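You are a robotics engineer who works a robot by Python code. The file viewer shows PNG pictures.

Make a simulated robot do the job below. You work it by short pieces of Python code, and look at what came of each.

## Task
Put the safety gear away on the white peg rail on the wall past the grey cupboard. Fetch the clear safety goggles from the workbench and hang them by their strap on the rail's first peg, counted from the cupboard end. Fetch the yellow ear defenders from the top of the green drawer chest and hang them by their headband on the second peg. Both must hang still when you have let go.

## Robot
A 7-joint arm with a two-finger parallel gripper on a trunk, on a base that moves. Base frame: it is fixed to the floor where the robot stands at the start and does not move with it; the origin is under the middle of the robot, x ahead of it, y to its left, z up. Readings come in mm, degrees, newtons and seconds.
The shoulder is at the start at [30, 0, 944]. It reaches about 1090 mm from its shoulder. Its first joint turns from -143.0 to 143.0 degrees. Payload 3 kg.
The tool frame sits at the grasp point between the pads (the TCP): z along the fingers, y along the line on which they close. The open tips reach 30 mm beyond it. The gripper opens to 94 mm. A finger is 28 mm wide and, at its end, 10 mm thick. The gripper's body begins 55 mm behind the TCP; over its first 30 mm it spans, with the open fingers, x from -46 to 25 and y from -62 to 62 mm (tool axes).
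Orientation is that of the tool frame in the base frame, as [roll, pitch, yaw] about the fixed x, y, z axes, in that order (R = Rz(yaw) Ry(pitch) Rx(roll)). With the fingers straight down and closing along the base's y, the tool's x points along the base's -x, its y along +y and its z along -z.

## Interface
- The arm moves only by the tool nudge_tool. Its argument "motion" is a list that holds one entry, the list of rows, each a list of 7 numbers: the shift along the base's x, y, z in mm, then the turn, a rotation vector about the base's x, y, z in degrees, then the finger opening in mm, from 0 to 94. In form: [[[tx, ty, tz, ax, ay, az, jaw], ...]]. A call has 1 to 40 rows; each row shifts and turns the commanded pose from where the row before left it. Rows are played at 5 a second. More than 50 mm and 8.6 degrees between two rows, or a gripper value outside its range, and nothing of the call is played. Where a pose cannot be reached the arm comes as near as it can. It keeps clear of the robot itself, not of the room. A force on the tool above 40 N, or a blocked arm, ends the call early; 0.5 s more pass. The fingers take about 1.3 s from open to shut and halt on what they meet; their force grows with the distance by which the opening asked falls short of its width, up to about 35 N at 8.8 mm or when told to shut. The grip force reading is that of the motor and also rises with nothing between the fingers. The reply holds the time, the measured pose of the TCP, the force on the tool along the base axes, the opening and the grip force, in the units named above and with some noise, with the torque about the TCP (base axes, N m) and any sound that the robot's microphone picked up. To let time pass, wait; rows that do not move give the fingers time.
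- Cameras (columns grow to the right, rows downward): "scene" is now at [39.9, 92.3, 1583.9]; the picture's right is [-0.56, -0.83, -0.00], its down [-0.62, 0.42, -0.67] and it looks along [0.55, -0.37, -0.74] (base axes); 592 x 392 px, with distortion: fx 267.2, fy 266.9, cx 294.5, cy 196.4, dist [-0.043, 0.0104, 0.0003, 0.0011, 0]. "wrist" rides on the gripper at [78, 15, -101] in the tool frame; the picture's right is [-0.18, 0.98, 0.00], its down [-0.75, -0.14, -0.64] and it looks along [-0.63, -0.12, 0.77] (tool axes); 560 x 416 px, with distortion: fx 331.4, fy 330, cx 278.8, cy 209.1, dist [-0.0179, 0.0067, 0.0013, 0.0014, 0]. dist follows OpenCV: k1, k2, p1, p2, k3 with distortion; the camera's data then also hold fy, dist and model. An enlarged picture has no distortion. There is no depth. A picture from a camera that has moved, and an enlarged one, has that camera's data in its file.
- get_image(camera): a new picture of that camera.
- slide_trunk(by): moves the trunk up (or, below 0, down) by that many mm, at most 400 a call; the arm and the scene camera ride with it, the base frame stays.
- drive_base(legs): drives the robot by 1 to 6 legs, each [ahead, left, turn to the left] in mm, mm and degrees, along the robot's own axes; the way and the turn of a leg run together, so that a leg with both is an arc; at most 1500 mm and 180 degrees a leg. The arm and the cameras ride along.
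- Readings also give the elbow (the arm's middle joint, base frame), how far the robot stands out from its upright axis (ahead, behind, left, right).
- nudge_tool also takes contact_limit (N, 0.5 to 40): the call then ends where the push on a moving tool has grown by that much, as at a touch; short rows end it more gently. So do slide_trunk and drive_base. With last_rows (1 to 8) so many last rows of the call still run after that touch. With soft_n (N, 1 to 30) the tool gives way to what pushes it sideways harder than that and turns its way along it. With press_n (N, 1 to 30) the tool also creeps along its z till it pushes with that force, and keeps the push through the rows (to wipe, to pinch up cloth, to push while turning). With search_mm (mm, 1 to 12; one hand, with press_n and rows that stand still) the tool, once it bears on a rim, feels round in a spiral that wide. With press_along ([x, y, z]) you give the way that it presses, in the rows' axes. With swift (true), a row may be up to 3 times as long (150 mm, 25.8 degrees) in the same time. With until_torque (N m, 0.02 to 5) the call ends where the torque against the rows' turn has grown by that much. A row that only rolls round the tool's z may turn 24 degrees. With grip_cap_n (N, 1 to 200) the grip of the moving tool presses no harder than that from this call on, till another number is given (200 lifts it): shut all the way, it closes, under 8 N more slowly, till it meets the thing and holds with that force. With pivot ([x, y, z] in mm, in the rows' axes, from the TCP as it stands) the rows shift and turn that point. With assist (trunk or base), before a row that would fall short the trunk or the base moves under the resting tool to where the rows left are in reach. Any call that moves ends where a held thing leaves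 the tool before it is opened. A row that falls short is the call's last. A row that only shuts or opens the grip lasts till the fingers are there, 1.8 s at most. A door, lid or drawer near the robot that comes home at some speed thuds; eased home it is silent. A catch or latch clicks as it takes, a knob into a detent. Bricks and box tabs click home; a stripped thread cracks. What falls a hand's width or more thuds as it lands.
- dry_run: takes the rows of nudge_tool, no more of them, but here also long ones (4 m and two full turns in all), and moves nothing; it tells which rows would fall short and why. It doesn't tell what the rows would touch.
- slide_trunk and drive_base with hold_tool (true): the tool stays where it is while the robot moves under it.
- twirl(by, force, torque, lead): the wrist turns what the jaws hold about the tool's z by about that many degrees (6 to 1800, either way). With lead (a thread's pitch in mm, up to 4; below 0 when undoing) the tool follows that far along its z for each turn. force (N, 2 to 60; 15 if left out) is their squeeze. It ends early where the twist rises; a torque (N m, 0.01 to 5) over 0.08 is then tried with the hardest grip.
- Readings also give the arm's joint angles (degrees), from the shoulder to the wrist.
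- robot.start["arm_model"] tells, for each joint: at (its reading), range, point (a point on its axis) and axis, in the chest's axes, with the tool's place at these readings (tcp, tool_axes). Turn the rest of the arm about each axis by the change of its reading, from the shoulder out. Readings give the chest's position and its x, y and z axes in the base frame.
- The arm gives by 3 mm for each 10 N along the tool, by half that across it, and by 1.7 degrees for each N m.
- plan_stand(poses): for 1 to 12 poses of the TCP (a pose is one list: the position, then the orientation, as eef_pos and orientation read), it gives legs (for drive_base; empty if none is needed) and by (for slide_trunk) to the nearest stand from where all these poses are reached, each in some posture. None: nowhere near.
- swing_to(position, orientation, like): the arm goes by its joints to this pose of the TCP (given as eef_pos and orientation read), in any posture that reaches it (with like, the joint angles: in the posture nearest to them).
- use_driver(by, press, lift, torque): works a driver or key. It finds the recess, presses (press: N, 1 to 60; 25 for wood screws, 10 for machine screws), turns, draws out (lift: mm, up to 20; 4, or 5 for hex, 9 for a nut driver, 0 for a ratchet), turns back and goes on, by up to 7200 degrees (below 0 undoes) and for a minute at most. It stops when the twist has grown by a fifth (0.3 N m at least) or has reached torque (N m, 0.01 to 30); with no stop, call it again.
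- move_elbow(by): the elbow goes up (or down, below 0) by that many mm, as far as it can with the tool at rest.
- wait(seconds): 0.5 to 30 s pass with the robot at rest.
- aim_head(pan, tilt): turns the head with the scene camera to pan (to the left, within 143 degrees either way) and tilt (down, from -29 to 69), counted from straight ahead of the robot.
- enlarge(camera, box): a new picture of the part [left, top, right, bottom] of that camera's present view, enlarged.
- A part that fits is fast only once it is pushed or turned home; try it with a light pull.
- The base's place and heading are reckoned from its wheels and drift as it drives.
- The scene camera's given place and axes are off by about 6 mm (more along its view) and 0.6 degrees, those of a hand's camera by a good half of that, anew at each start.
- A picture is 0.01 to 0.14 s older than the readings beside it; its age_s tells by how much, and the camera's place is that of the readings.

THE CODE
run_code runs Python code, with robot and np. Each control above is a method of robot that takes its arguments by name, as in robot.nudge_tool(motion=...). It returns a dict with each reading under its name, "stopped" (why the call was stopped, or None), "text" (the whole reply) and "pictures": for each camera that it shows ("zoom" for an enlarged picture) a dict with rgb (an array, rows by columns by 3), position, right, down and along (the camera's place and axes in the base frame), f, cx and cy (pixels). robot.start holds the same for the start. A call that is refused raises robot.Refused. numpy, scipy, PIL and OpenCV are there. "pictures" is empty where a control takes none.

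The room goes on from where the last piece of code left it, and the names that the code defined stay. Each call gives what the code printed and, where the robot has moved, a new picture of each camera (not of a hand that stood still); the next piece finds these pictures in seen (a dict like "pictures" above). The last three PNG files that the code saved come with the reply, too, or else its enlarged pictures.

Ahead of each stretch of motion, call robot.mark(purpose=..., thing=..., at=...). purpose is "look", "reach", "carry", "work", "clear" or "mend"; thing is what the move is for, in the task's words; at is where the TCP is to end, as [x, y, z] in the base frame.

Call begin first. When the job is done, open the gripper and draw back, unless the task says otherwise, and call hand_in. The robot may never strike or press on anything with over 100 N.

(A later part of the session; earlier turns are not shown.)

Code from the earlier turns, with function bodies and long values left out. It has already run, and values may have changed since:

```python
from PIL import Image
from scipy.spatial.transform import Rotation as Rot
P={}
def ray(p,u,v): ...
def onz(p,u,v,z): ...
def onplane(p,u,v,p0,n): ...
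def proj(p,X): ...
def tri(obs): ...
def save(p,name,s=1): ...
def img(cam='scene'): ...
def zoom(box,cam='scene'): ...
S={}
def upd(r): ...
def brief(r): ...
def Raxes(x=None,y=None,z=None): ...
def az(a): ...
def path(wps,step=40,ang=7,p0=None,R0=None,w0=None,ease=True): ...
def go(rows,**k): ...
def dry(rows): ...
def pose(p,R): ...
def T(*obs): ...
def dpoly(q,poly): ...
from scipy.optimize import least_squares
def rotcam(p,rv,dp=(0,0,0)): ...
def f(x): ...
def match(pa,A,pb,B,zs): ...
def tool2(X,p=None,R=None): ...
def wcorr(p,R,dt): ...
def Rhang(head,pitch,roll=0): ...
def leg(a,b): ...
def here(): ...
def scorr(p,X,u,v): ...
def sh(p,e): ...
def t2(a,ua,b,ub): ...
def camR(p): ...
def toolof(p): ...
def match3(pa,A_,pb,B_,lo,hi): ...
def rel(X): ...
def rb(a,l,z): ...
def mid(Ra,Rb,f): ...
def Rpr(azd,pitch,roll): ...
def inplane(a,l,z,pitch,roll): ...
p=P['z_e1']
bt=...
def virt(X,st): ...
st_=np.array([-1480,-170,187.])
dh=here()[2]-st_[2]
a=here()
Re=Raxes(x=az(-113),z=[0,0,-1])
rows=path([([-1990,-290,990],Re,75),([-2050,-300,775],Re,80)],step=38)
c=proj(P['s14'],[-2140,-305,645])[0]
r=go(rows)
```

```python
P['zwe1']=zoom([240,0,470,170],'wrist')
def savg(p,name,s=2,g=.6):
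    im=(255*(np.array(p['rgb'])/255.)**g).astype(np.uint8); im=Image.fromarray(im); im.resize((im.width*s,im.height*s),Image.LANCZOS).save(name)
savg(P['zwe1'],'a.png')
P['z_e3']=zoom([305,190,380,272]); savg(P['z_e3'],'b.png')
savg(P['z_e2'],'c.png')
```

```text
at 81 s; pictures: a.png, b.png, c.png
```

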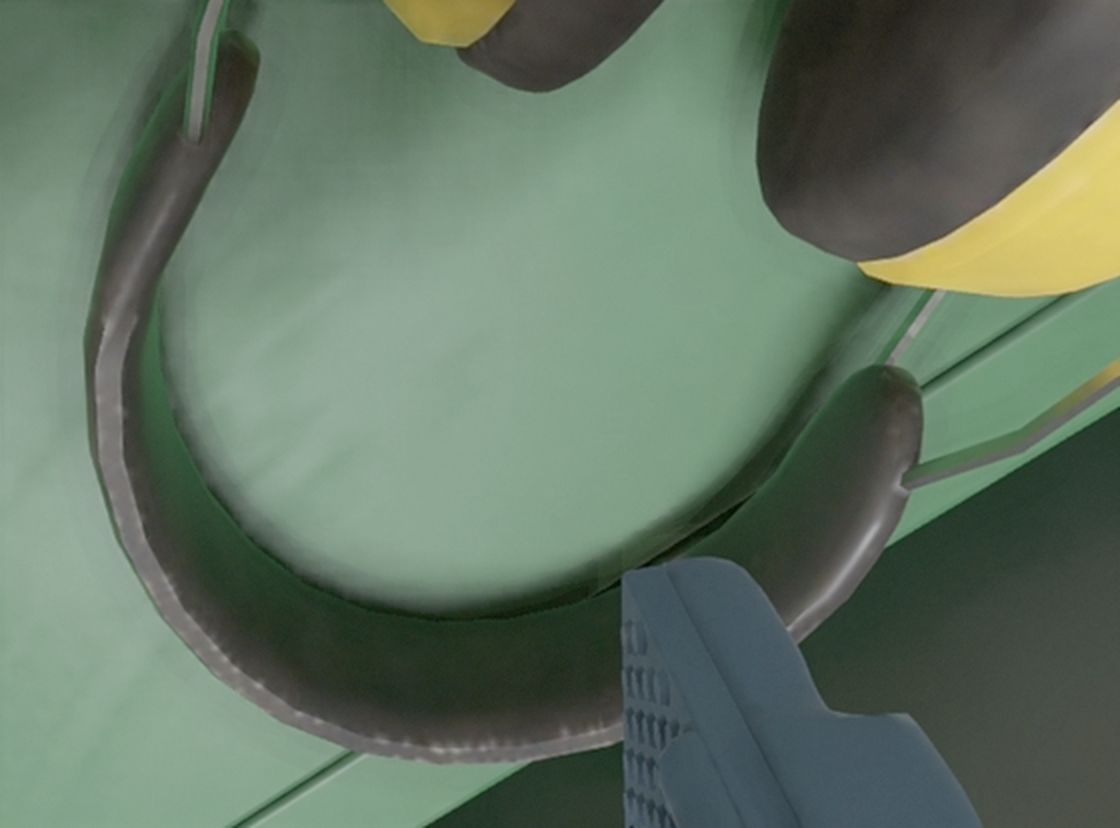

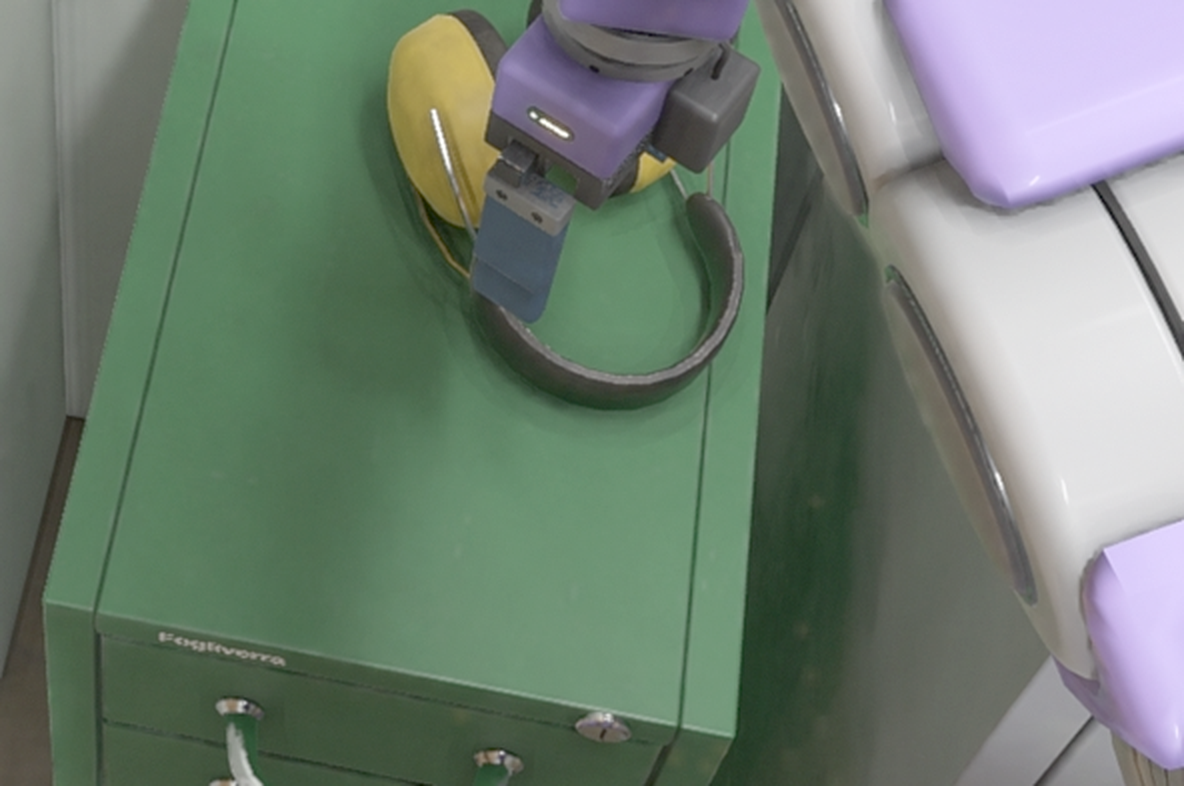

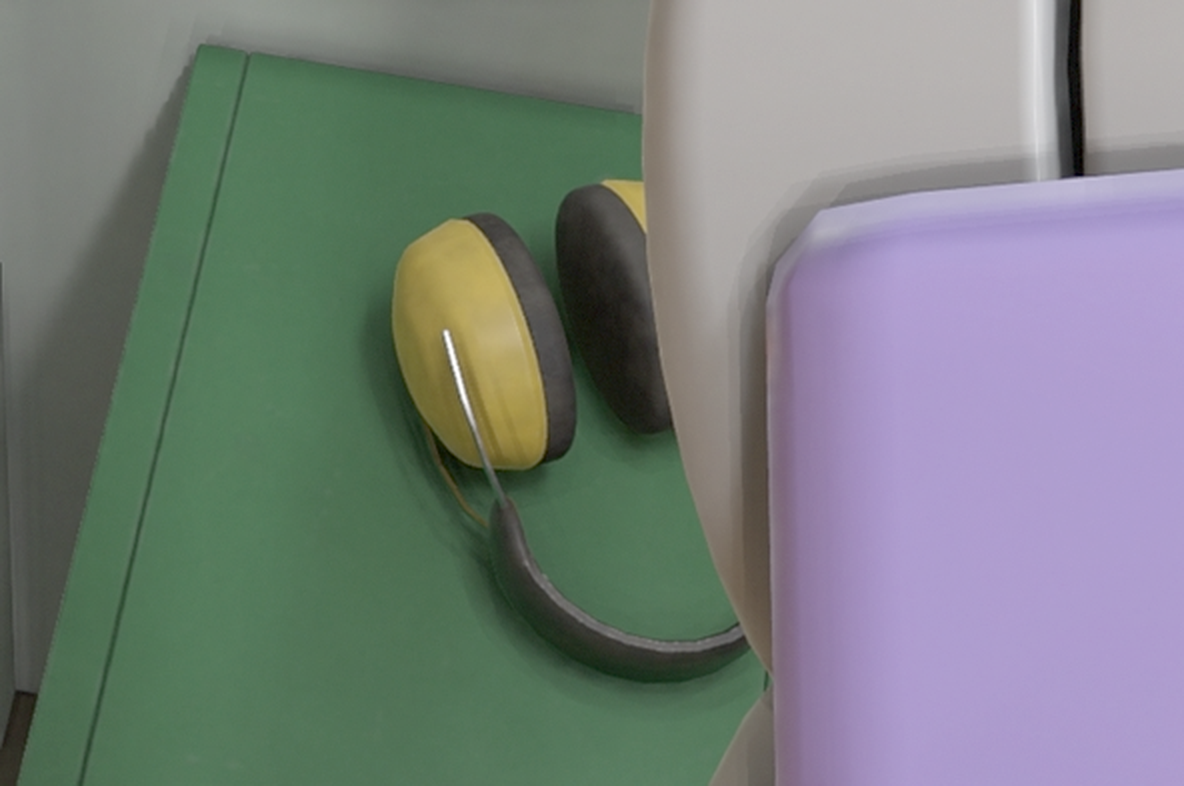

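```python
pp,RR=toolof(P['we1']); dW=S['p']-pp+S['R'].apply([1,2.7,0]); print(pp-S['p'])
Bz=sh(P['zwe1'],dW); Bw=sh(P['we1'],dW)
print('finger tips pred',proj(P['z_e3'],tool2([[14,-50,30],[-14,-50,30],[-14,-41,30],[14,50,30],[-14,50,30]]))*2+.5)
e3=scorr(P['z_e3'],tool2([0,-47,30]),503/2,306/2); print(e3)
for nm,ee in (('raw',np.zeros(3)),('corr',e3)):
    A=sh(P['z_e3'],ee); A2=sh(P['z_e2'],ee)
    print(nm,'corner',t2(A,(736,736),Bw,(446,461)),'groove',t2(A,(681,728),Bw,(419,439)))
    print('wireL',t2(A2,(503,500),Bz,(194,143)),'wireR',t2(A,(708,195),Bz,(905,484)),'wireR low',t2(A,(689,203),Bz,(889,364)))
    print('seam',t2(A2,(530,564),Bz,(115,328)))
```

```text
[ 1.5 -0.2  0.3]
finger tips pred [[471.9 282.8]
 [534.  323. ]
 [547.2 306.7]
 [613.3 112.7]
 [674.1 149.3]]
[-3.1  0.6  1.9]
raw corner (array([-1912. ,  -196.9,   620.5]), [0.5, 0.5]) groove (array([-1910.2,  -217.3,   620.1]), [0.2, 0.2])
wireL (array([-2074.2,  -331.6,   663.9]), [0.2, 0.2]) wireR (array([-2130.9,  -243.3,   662.7]), [1.3, 1.3]) wireR low (array([-2138.4,  -249.3,   641.8]), [0.7, 0.7])
seam (array([-2053.2,  -318.1,   659.5]), [0.4, 0.4])
corr corner (array([-1914.2,  -197.5,   623.2]), [1.6, 1.6]) groove (array([-1912.4,  -217.8,   622.9]), [0.8, 0.8])
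wireL (array([-2074.9,  -331.7,   669.2]), [0.5, 0.5]) wireR (array([-2131.4,  -244. ,   666.4]), [0.2, 0.2]) wireR low (array([-2138.6,  -250. ,   646. ]), [0.8, 0.8])
seam (array([-2054.3,  -318.4,   664.2]), [1.2, 1.2])
at 81 s; pictures: none, as the robot has not moved
```

```python
A=sh(P['z_e3'],e3*.5); A2=sh(P['z_e2'],e3*.5)
wtop=[(115,328),(108,380),(112,450),(132,530),(170,600),(225,665),(300,718),(370,745),(450,755),(540,750),(620,732),(700,700),(800,635)]
stop=[(520,330),(548,355),(580,372),(620,381),(660,378),(695,360),(720,332),(735,300),(739,268)]
m=match(A,stop,Bz,wtop,np.arange(635,680,.25)); print(m)
stop2=[(530,564),(555,600),(590,626),(630,642),(675,647),(715,641),(742,628)]
m2=match(A2,stop2,Bz,wtop,np.arange(635,680,.25)); print(m2)
wbot=[(215,500),(260,550),(320,595),(380,613),(450,619),(530,612),(600,595)]
print('bottom',np.array([onz(Bz,u/2,v/2,623) for u,v in wbot]))
WL=np.array([-2074.5,-331.6,666.5]); WR=np.array([-2131,-243.6,664.5])
el=WR-WL; print(np.linalg.norm(el),np.degrees(np.arctan2(el[1],el[0])))
print('wire ends',onz(A2,446/2,332/2,695), 'wire R end',tri([(sh(P['z_e1'],[0,0,0]),684/2,211/2),(Bw,1070/2,32/2)]))
```

```text
[[-2046.   -309.7   662.2     0.5]
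 [-2039.5  -296.5   658.8     0.4]
 [-2036.7  -282.4   656.      0.5]
 [-2037.7  -265.8   654.5     0.2]
 [-2043.7  -250.1   654.      0.2]
 [-2055.2  -237.5   655.      0.2]
 [-2069.7  -229.6   657.2     0.1]
 [-2085.3  -225.8   659.2     0.4]
 [-2099.7  -226.4   661.8     0. ]]
[[-2052.1  -317.5   665.      0.1]
 [-2043.8  -306.4   658.8     0.5]
 [-2038.   -292.7   656.5     0.3]
 [-2036.4  -278.    654.8     0.1]
 [-2038.7  -262.5   654.5     0.7]
 [-2044.6  -249.4   654.8     0.2]
 [-2051.8  -241.    655.5     0.4]]
bottom [[-2043.5  -279.5   623. ]
 [-2045.   -268.1   623. ]
 [-2049.2  -255.6   623. ]
 [-2056.1  -247.    623. ]
 [-2065.5  -239.3   623. ]
 [-2077.6  -232.8   623. ]
 [-2088.9  -229.    623. ]]
104.59565000515082 122.70230712633996
wire ends [-2120.6  -363.9   695. ] wire R end (array([-2186.8,  -268.5,   685.7]), [0.9, 0.9])
at 81 s; pictures: none, as the robot has not moved
```

```python
Eu0=az(32.7); tilt=np.radians(8)
N=np.array([0,0,np.cos(tilt)])+Eu0*np.sin(tilt); Eu=Eu0*np.cos(tilt)-np.array([0,0,np.sin(tilt)]); Er=np.cross(Eu,N)
apex=np.array([-2043.7,-250.1,654.2])
ring=np.array([onplane(Bz,u/2-.25,v/2-.25,apex,N) for u,v in wtop[1:11]+wtop[12:]])
q2=np.c_[(ring-apex)@Er,(ring-apex)@Eu]
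s=least_squares(lambda x:np.hypot(q2[:,0]-x[0],q2[:,1]-x[1])-x[2],[0,-52,52]); print(s.x,s.fun)
Cc=apex+s.x[0]*Er+s.x[1]*Eu; Rr=s.x[2]
print('mid of ends',(((WL+WR)/2-Cc)@Er,((WL+WR)/2-Cc)@Eu))
phi=np.radians(57); rho=Er*np.sin(phi)+Eu*np.cos(phi)
Rk=Raxes(y=-rho,z=-N); print('tool x',Rk.apply([1,0,0]))
Gk=Cc+Rr*rho+N*4; print(Gk)
print('tip corners z',(Gk+Rk.apply([[14,25,30],[14,-25,30],[-14,25,30],[-14,-25,30]]))[:,2])
rows=path([(Gk+N*55,Rk,42)],step=25); dry(rows+path([(Gk,Rk,28)],p0=Gk+N*55,R0=Rk))
```

```text
[ -1.7 -55.4  55.1] [ 0.1 -0.1 -0.1 -0.3  0.   0.5  0.6 -0.1 -0.5 -0.5  0.4]
mid of ends (np.float64(1.3780542372404125), np.float64(-15.394216360648317))
tool x [-0.4 -0.9  0.1]
[-2040.4  -300.9   661.7]
tip corners z [635.5 631.7 632.3 628.5]
every row is in reach
at 81 s; pictures: scene, wrist
```

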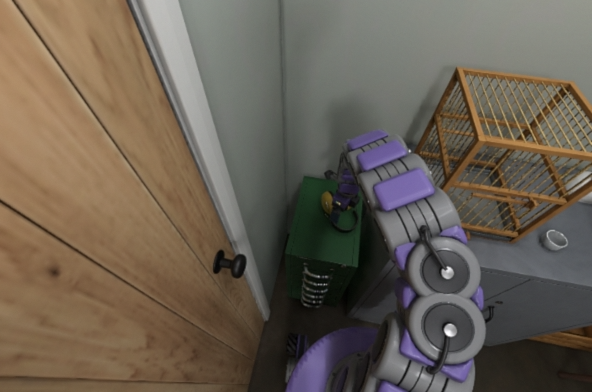

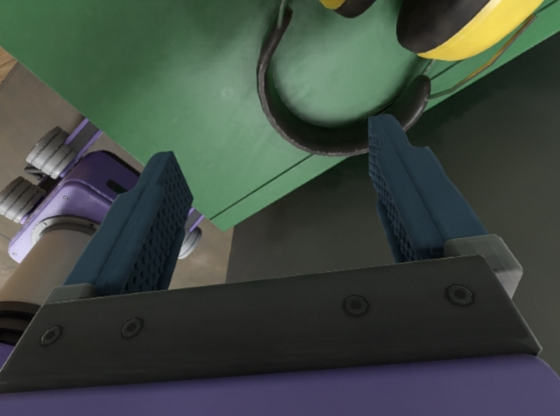

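```python
robot.mark(purpose='reach',thing='yellow ear defenders',at=Gk.tolist())
r=go(path([(Gk+N*45,Rk,40)],step=24))
P['we2']=img('wrist')
r=go(path([(Gk,Rk,32)],step=25,ease=False),contact_limit=6)
P['we3']=img('wrist'); savg(P['we3'],'a.png')
P['z_e4']=zoom([305,185,380,250]); savg(P['z_e4'],'b.png')
```

```text
{'clock': 82.3, 'stopped': None, 'eef_pos': [-2034.5, -296.9, 706.5], 'orientation': [175.7, -6.6, -114.1], 'ft_force': [-0.2, -0.7, 0.1], 'torque': [-0.01, 0.0, 0.03], 'gripper_width': 39.5, 'grip_force': 0.1, 'joint angles': [9.2, 21.7, -14.5, 22.3, 41.8, 6.4, 100.6], 'elbow': [-1917.4, -277.3, 1149.6], 'robot x, y, heading': [-1468.0, -171.5, -173.0], 'trunk travel left (down, up)': [-35.0, 355.0], 'stands out': [641.0, 281.0, 265.0, 271.0]}
{'clock': 84.5, 'stopped': None, 'eef_pos': [-2043.5, -302.9, 662.9], 'orientation': [175.5, -6.6, -113.9], 'ft_force': [-0.1, 0.1, -0.9], 'torque': [0.02, 0.01, 0.02], 'gripper_width': 31.7, 'grip_force': 0.1, 'joint angles': [12.7, 24.2, -17.0, 20.4, 34.9, 5.9, 109.2], 'elbow': [-1927.4, -275.6, 1106.1], 'robot x, y, heading': [-1468.0, -171.5, -173.0], 'trunk travel left (down, up)': [-35.0, 355.0], 'stands out': [648.0, 281.0, 265.0, 271.0]}
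at 84 s; pictures: scene, wrist, a.png, b.png
```

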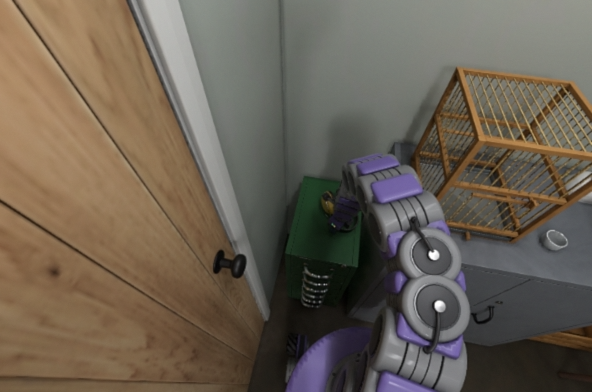

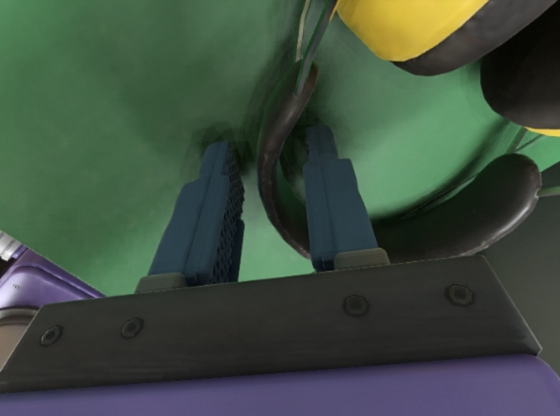

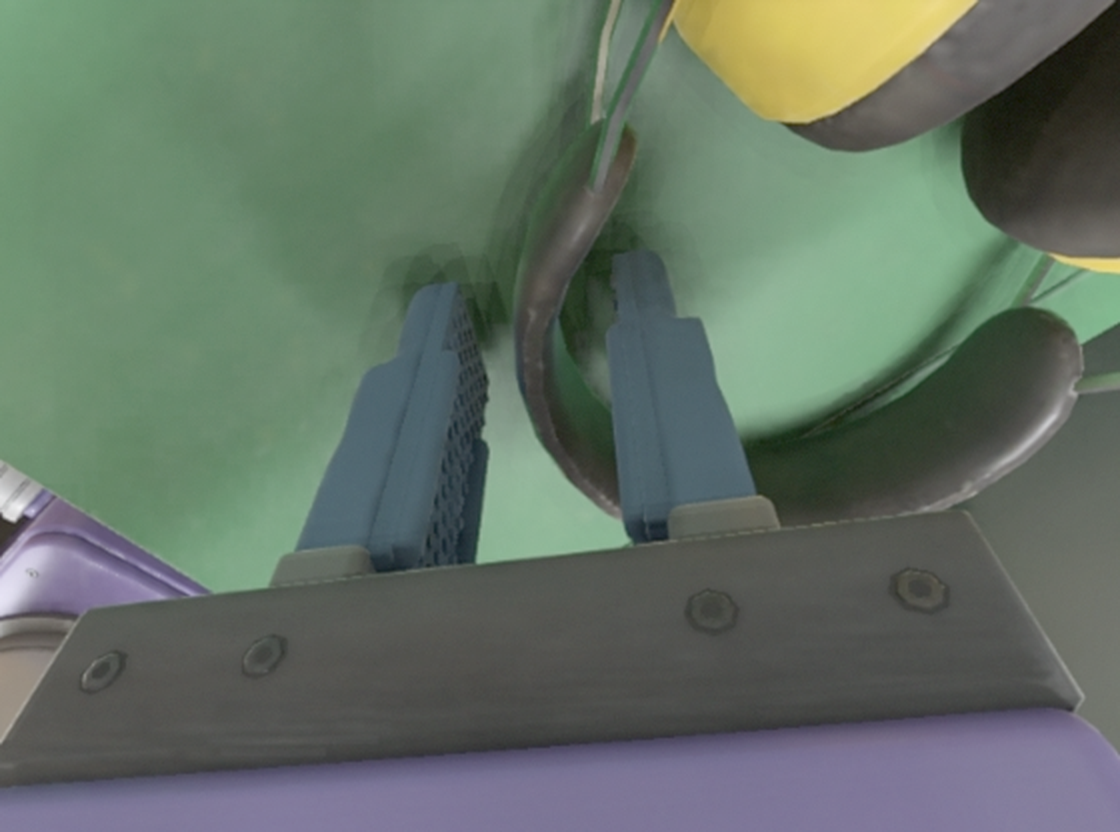

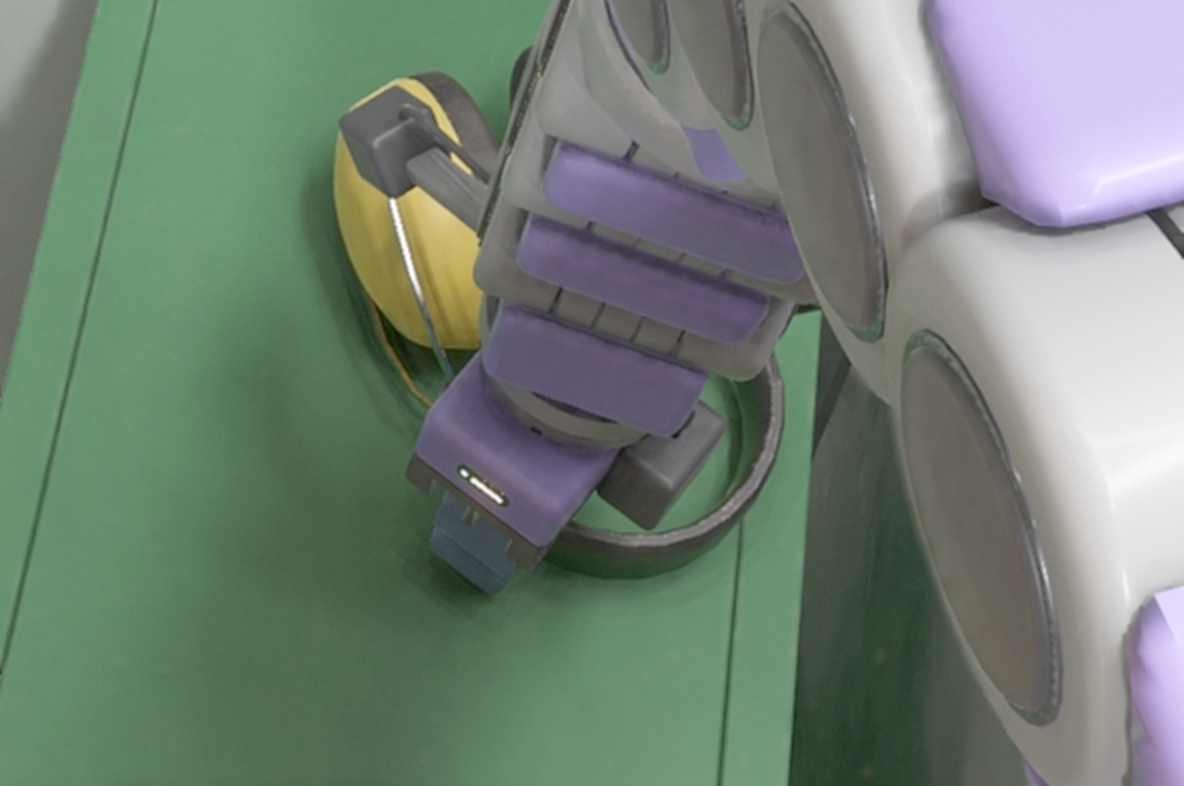

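```python
r=go([[0,0,0,0,0,0,0]])
P['we4']=img('wrist'); WE4=(S['p'].copy(),S['R']); savg(P['we4'],'a.png')
h=here()[2]%360
G0=S['p'].copy(); R0k=S['R']
rollH=-33
wps=[(G0+[4,0,70],R0k,0),(*inplane(570,65,850,-92,90),0),(*inplane(560,60,950,-86,50),0),(*inplane(555,55,1050,-74,10),0),(*inplane(555,50,1150,-55,-22),0),(*inplane(560,45,1270,-28,rollH),0),(*inplane(560,40,1390,-2,rollH),0)]
print([round(np.degrees((b[1]*a[1].inv()).magnitude())) for a,b in zip(wps,wps[1:])])
rows=path(wps,step=30,ang=6.5); print(len(rows)); dry(rows)
```

```text
{'clock': 85.2, 'stopped': None, 'eef_pos': [-2043.6, -301.7, 661.5], 'orientation': [175.8, -6.8, -114.1], 'ft_force': [-0.1, 0.0, 0.0], 'torque': [0.02, -0.05, -0.04], 'gripper_width': 10.9, 'grip_force': 34.6, 'joint angles': [12.8, 24.3, -16.7, 20.4, 35.8, 5.9, 107.8], 'elbow': [-1928.1, -272.4, 1106.1], 'robot x, y, heading': [-1468.0, -171.5, -173.0], 'trunk travel left (down, up)': [-35.0, 355.0], 'stands out': [648.0, 281.0, 265.0, 271.0]}
[39, 40, 41, 37, 29, 26]
38
every row is in reach
at 85 s; pictures: scene, wrist, a.png
```

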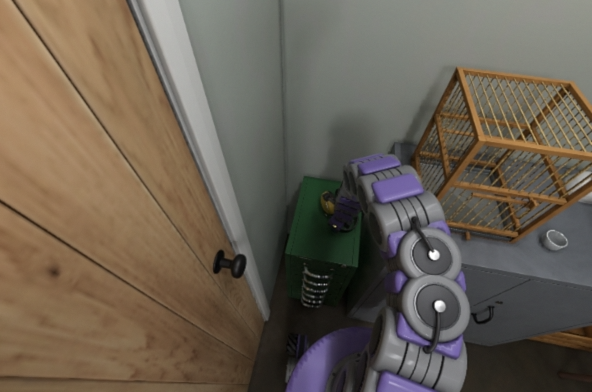

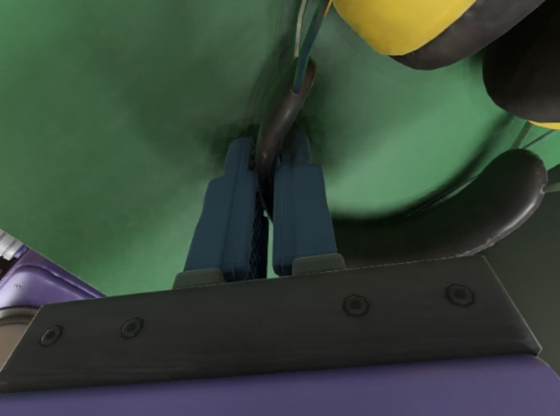

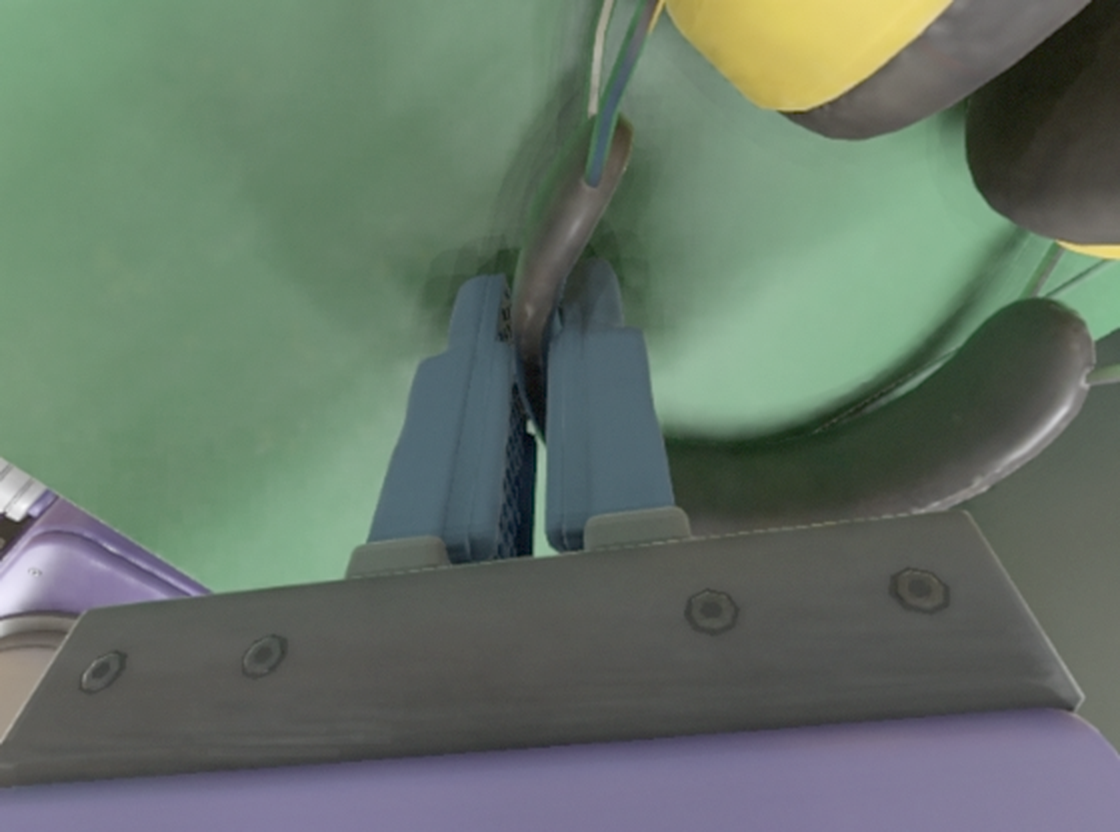

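```python
EuT=R0k.inv().apply(Eu); print('up at carry',wps[-1][1].apply(EuT).round(2).tolist())
body=np.array([Cc+Er*a+Eu*b+N*c for a in (-68,68) for b in (-145,-50,30) for c in (22,-55)])
bodyT=R0k.inv().apply(body-G0); bodyT=np.r_[bodyT,[[100,15,-101],[-46,0,-80],[0,62,-70],[0,-62,-70]]]
for p_,R__,j in wps:
    X=p_+R__.apply(bodyT); print(X.min(0),X.max(0))
robot.mark(purpose='carry',thing='yellow ear defenders',at=wps[-1][0].tolist())
r=go(path([wps[0]],step=20))
P['we5']=img('wrist'); savg(P['we5'],'a.png')
```

```text
up at carry [-0.03, -0.01, 1.0]
[-2250.8  -417.2   673.3] [-1975.3  -203.4   844.5]
[-2189.5  -475.6   785.5] [-1968.   -261.5   950.4]
[-2127.5  -501.    888.7] [-1933.7  -248.4  1047.1]
[-2084.   -481.8   954.9] [-1852.1  -227.6  1139.4]
[-2049.4  -410.5  1002.9] [-1853.3  -228.1  1240. ]
[-2074.9  -406.2  1090.8] [-1897.4  -216.2  1341.6]
[-2080.8  -402.   1216. ] [-1925.   -215.   1431.3]
{'clock': 86.9, 'stopped': None, 'eef_pos': [-2036.4, -300.6, 731.6], 'orientation': [175.8, -6.8, -114.1], 'ft_force': [-0.4, -0.1, 0.9], 'torque': [0.02, 0.0, 0.0], 'gripper_width': 0.1, 'grip_force': 27.4, 'joint angles': [8.2, 20.0, -14.4, 22.8, 42.7, 7.5, 100.5], 'elbow': [-1909.0, -287.1, 1169.1], 'robot x, y, heading': [-1468.0, -171.5, -173.0], 'trunk travel left (down, up)': [-35.0, 355.0], 'stands out': [642.0, 281.0, 265.0, 271.0]}
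at 87 s; pictures: scene, wrist, a.png
```

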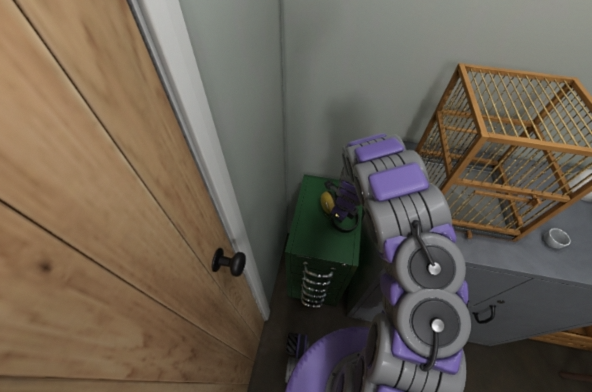

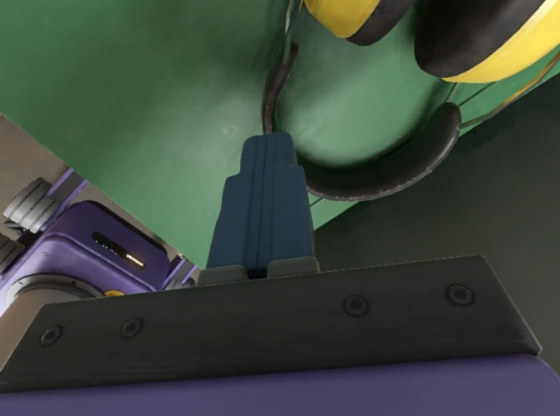

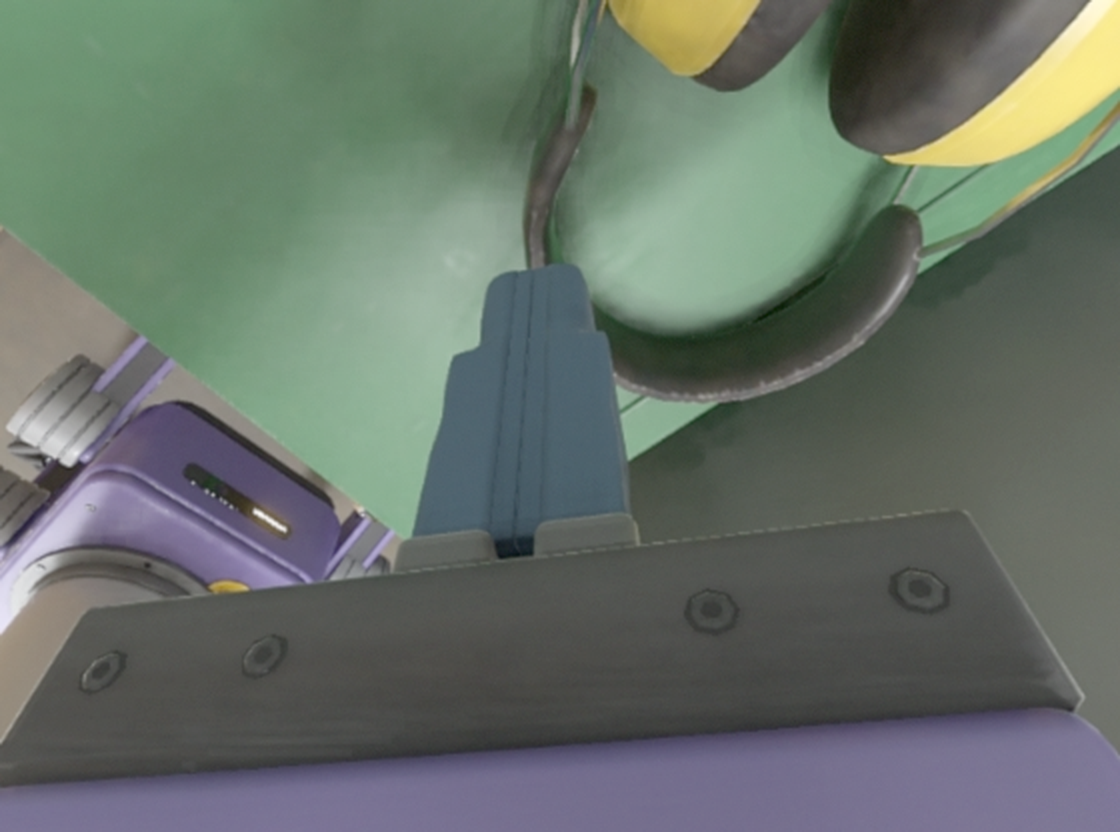

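```python
print(r['text'].split('head pan')[1])
pp,RR=toolof(P['we5']); B5=sh(P['we5'],S['p']-pp+S['R'].apply([1,2.7,0]))
print('pred wire entries',proj(B5,[WL,WR])*2+.5,'seen (570,124),(918,257)')
print(onz(B5,570/2,124/2,666.5)-WL,onz(B5,918/2,257/2,664.5)-WR)
def EF(X): X=np.atleast_2d(X)-Cc; return np.c_[X@Er,X@Eu,X@N]
# cup outlines from the head picture on the mid plane of the band, and ridge lines on top
mid0=Cc-N*16
A2=sh(P['z_e2'],e3*.5)
print('outer L',EF([onplane(A2,u/2,v/2,mid0,N) for u,v in [(392,300),(400,370),(430,425)]]))
print('ridge L cushion',EF([onplane(A2,u/2,v/2,mid0+N*h_,N) for u,v,h_ in [(510,290,36),(545,285,34),(530,335,34),(560,330,33)]]))
print('cup ends from wrist',EF([onplane(B5,u/2,v/2,mid0,N) for u,v in [(690,76),(730,90),(770,68),(830,95),(850,146),(885,160)]]))
Rc=Raxes(x=-Eu,z=-N); Cup=Cc+Er*38-Eu*98-N*10; print(Cup)
dry(path([(Cup+N*110,Rc,80),(Cup,Rc,70)]))
```

```text
, tilt: [7.9, 54.1]
stops so far: 1
pred wire entries [[589.3  98.4]
 [926.4 250.4]] seen (570,124),(918,257)
[7.1 2.2 0. ] [2.6 0.7 0. ]
outer L [[  58.3 -110.6  -16. ]
 [  65.5  -82.2  -16. ]
 [  62.7  -57.9  -16. ]]
ridge L cushion [[ 26.5 -86.1  20. ]
 [ 12.7 -85.3  18. ]
 [ 25.5 -67.7  18. ]
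 [ 13.8 -67.   17. ]]
cup ends from wrist [[ 29.  -26.7 -16. ]
 [ 17.5 -27.8 -16. ]
 [ 10.8 -36.4 -16. ]
 [ -7.7 -37.1 -16. ]
 [-21.2 -28.3 -16. ]
 [-32.8 -28.9 -16. ]]
[-2153.1  -363.5   665.7]
every row is in reach
at 87 s; pictures: scene, wrist
```

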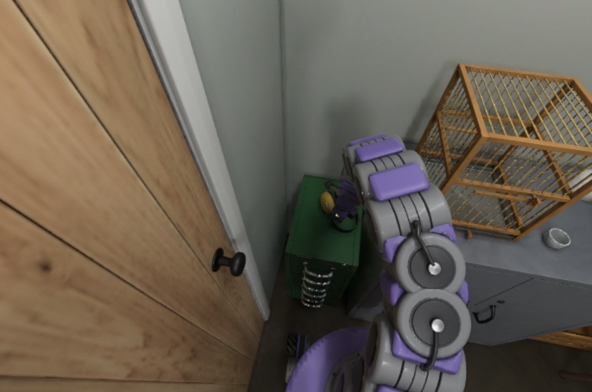

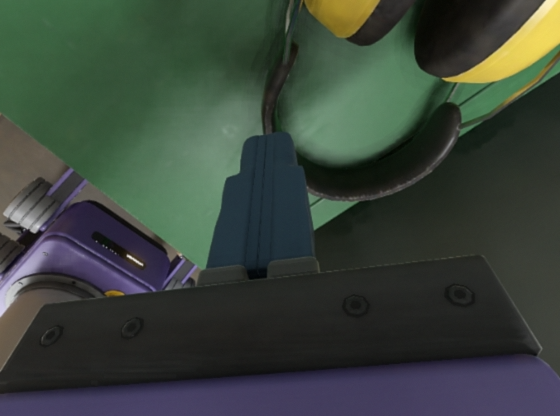

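```python
Hov=Cc+Er*24-Eu*88+N*100
robot.mark(purpose='mend',thing='yellow ear defenders',at=(Cc+Er*36-Eu*78-N*10).tolist())
rows=path([(Hov,Rc,76)],step=24,ang=6)
r=go(rows)
P['we6']=img('wrist'); WE6=(S['p'].copy(),S['R']); savg(P['we6'],'a.png')
P['z_e5']=zoom([305,175,380,240]); savg(P['z_e5'],'b.png')
```

```text
{'clock': 89.6, 'stopped': None, 'eef_pos': [-2139.6, -339.8, 772.5], 'orientation': [179.4, -7.9, -147.1], 'ft_force': [0.0, -1.1, -0.3], 'torque': [-0.02, 0.0, 0.0], 'gripper_width': 76.4, 'grip_force': 0.0, 'joint angles': [15.3, 23.5, -17.0, 12.9, 15.3, 15.8, 162.6], 'elbow': [-1944.5, -270.3, 1157.1], 'robot x, y, heading': [-1468.0, -171.5, -173.0], 'trunk travel left (down, up)': [-33.0, 357.0], 'stands out': [771.0, 281.0, 265.0, 271.0]}
at 90 s; pictures: scene, wrist, a.png, b.png
```

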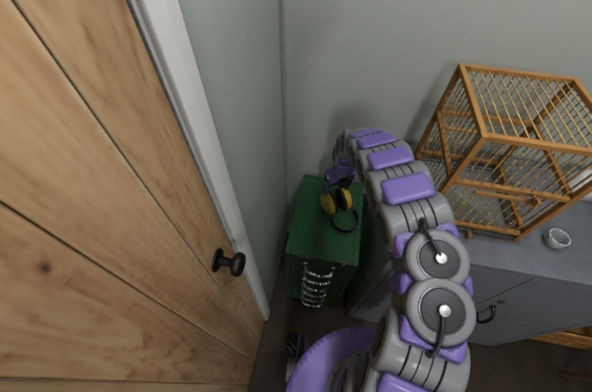

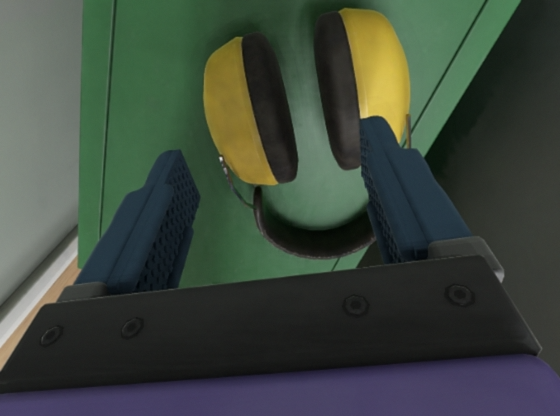

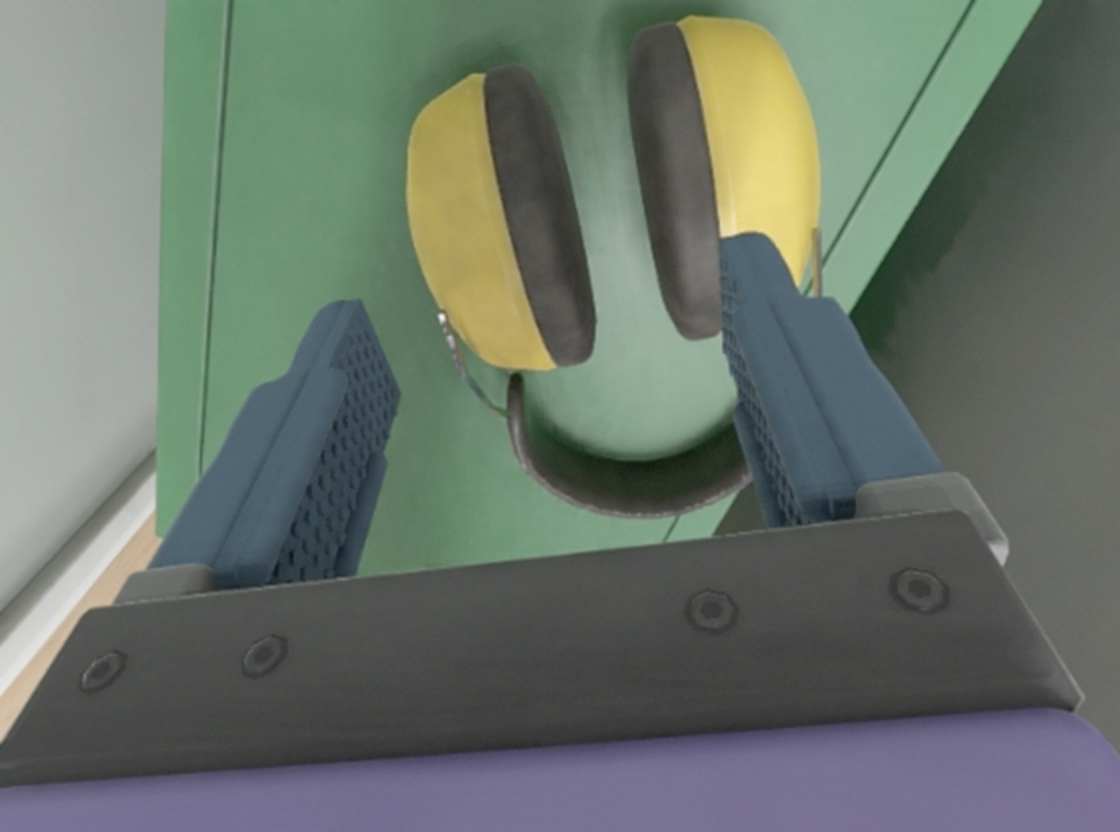

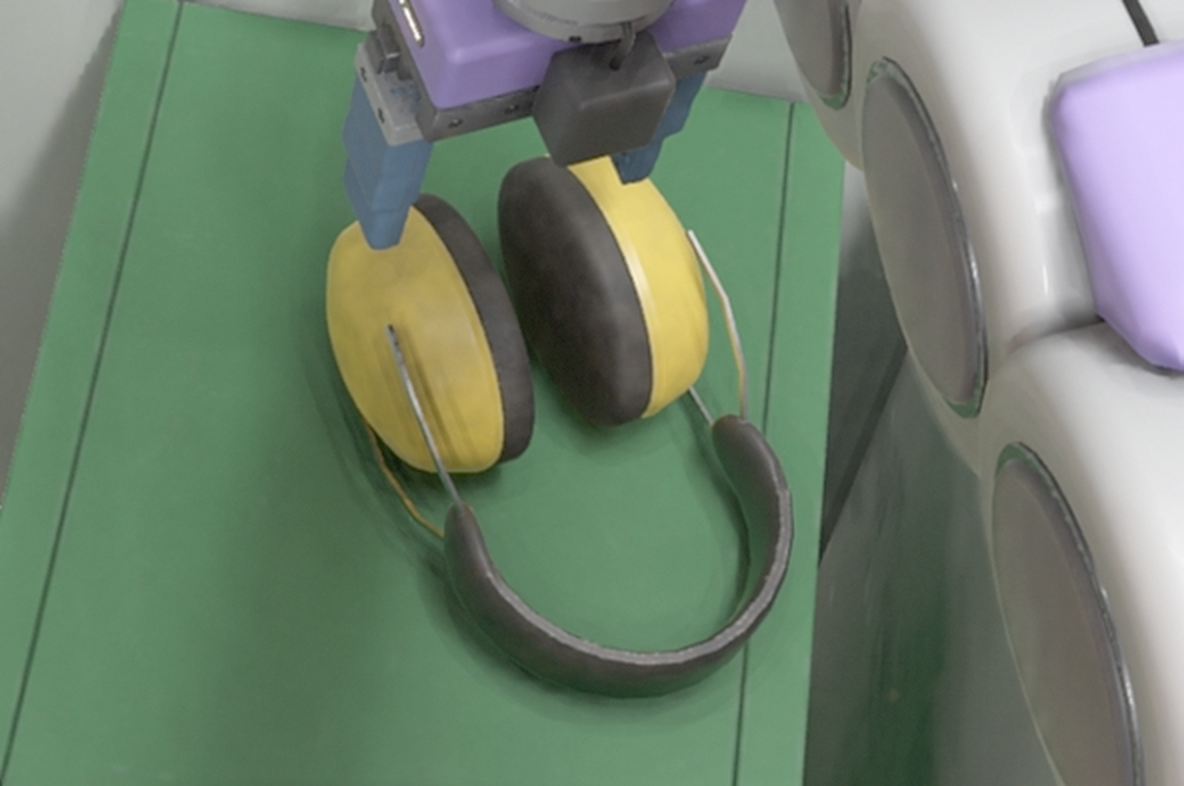

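```python
pp,RR=toolof(P['we6']); dW=S['p']-pp+S['R'].apply([1,2.7,0]); B6=sh(P['we6'],dW); print(pp-S['p'])
P['zwe6']=zoom([190,0,430,200],'wrist'); savg(P['zwe6'],'a.png'); B6z=sh(P['zwe6'],dW)
A5=sh(P['z_e5'],e3*.5)
for n,a,b in [('wire end L',(391,326),(440,312)),('wire end R',(691,233),(816,229)),('entry L',(459,503),(508,414))]:
    X,res=t2(A5,a,B6,b); print(n,X,res,EF(X))
print('cam',EF(B6['position']))
for n,pts in dict(innerL=[(540,90),(558,150),(574,210),(587,270),(595,320)],innerR=[(630,60),(631,120),(640,190),(653,260),(668,315)],outerL=[(413,130),(406,190),(415,250),(435,300)],outerR=[(785,50),(805,100),(819,170),(815,220)],ends=[(510,65),(480,73),(570,365),(535,371),(690,16),(700,339)]).items():
    print(n); print(EF([onplane(B6,u/2-.25,v/2-.25,mid0,N) for u,v in pts]))
# finger side profile from the closed-finger picture
pp5,RR5=toolof(P['we5'])
print('finger',np.array([RR5.inv().apply(onplane(P['we5'],u/2,v/2,pp5+RR5.apply([14,0,0]),RR5.apply([1,0,0]))-pp5) for u,v in [(490,282),(583,272),(479,347),(595,330),(453,357),(607,335),(438,430),(620,410),(413,533),(630,510)]]))
```

```text
[ 1.1 -0.7  0.5]
wire end L [-2113.4  -365.3   693.3] [1.5, 1.5] [[ 61.  -69.7  21.9]]
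wire end R [-2179.3  -273.6   690.4] [0.0, 0.0] [[-51.8 -75.1  18.2]]
entry L [-2069.6  -330.3   665.3] [0.5, 0.5] [[ 55.2 -10.5   2. ]]
cam [[   9.  -168.1  200.2]]
innerL
[[  21.6 -118.6  -16. ]
 [  19.5 -100.1  -16. ]
 [  17.8  -79.6  -16. ]
 [  16.9  -56.7  -16. ]
 [  17.1  -35.5  -16. ]]
innerR
[[  -6.  -121.8  -16. ]
 [  -4.4 -105.   -16. ]
 [  -4.8  -82.4  -16. ]
 [  -6.8  -56.2  -16. ]
 [ -10.3  -32.6  -16. ]]
outerL
[[  62.8 -114.6  -16. ]
 [  71.1  -96.7  -16. ]
 [  74.9  -75.6  -16. ]
 [  73.9  -55.1  -16. ]]
outerR
[[ -50.8 -116.3  -16. ]
 [ -57.3 -101.2  -16. ]
 [ -62.9  -78.4  -16. ]
 [ -62.7  -61.1  -16. ]]
ends
[[  29.  -127.   -16. ]
 [  38.2 -126.5  -16. ]
 [  29.9  -16.7  -16. ]
 [  44.2  -16.4  -16. ]
 [ -24.  -130.   -16. ]
 [ -21.7  -19.5  -16. ]]
finger [[ 14.  -11.7  25.4]
 [ 14.    8.2  22.8]
 [ 14.  -11.7   0.5]
 [ 14.    9.7   0.1]
 [ 14.  -16.4  -1.4]
 [ 14.   11.8  -2.1]
 [ 14.  -16.3 -21.8]
 [ 14.   12.6 -23.3]
 [ 14.  -16.7 -42.9]
 [ 14.   12.4 -43.5]]
at 90 s; pictures: a.png
```

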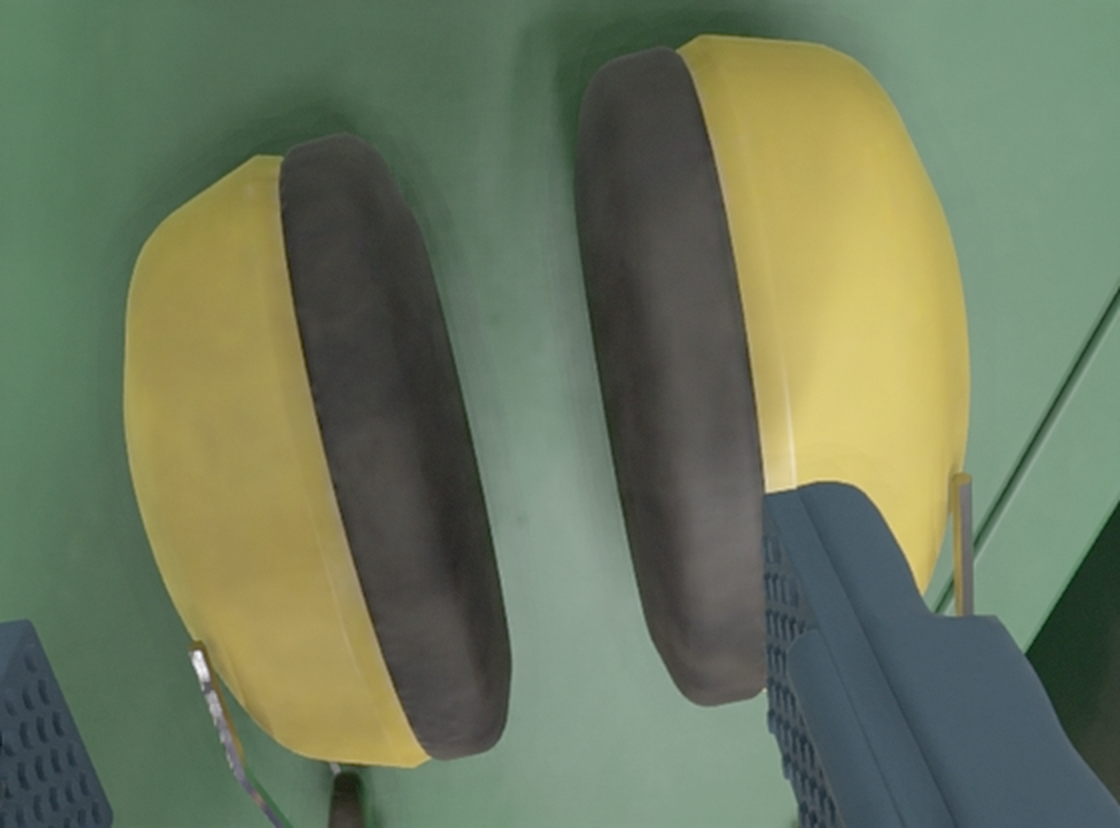

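```python
Q=Rot.from_rotvec(np.radians(2.8)*N)
Eu2,Er2=Q.apply(Eu),Q.apply(Er); Rc=Raxes(x=-Eu2,z=-N)
Cg=Cc+Er*6.3-Eu*74-N*16   # middle of the gap at the cups' centre
Gk2=Cg+Er2*39.7+Eu2*4+N*7; print(Gk2)
robot.mark(purpose='mend',thing='yellow ear defenders',at=Gk2.tolist())
rows=path([(Gk2+N*66,Rc,66)],step=15); dry(rows+path([(Gk2,Rc,66)],p0=Gk2+N*66,R0=Rc,step=15))
r=go(rows)
P['we7']=img('wrist'); savg(P['we7'],'a.png')
pp,RR=toolof(P['we7']); dW=S['p']-pp+S['R'].apply([1,2.7,0]); B7=sh(P['we7'],dW); print(pp-S['p'])
```

```text
[-2123.9  -353.9   662.5]
every row is in reach
{'clock': 92.1, 'stopped': None, 'eef_pos': [-2116.8, -348.8, 730.0], 'orientation': [179.9, -8.0, -144.5], 'ft_force': [0.2, 0.9, -0.2], 'torque': [0.05, 0.0, 0.02], 'gripper_width': 65.6, 'grip_force': 0.0, 'joint angles': [14.7, 24.4, -17.7, 14.1, 16.7, 13.5, 160.0], 'elbow': [-1942.4, -281.8, 1131.9], 'robot x, y, heading': [-1468.0, -171.5, -173.0], 'trunk travel left (down, up)': [-25.0, 365.0], 'stands out': [751.0, 281.0, 265.0, 271.0]}
[ 0.6 -1.3 -0.3]
at 92 s; pictures: scene, wrist, a.png
```

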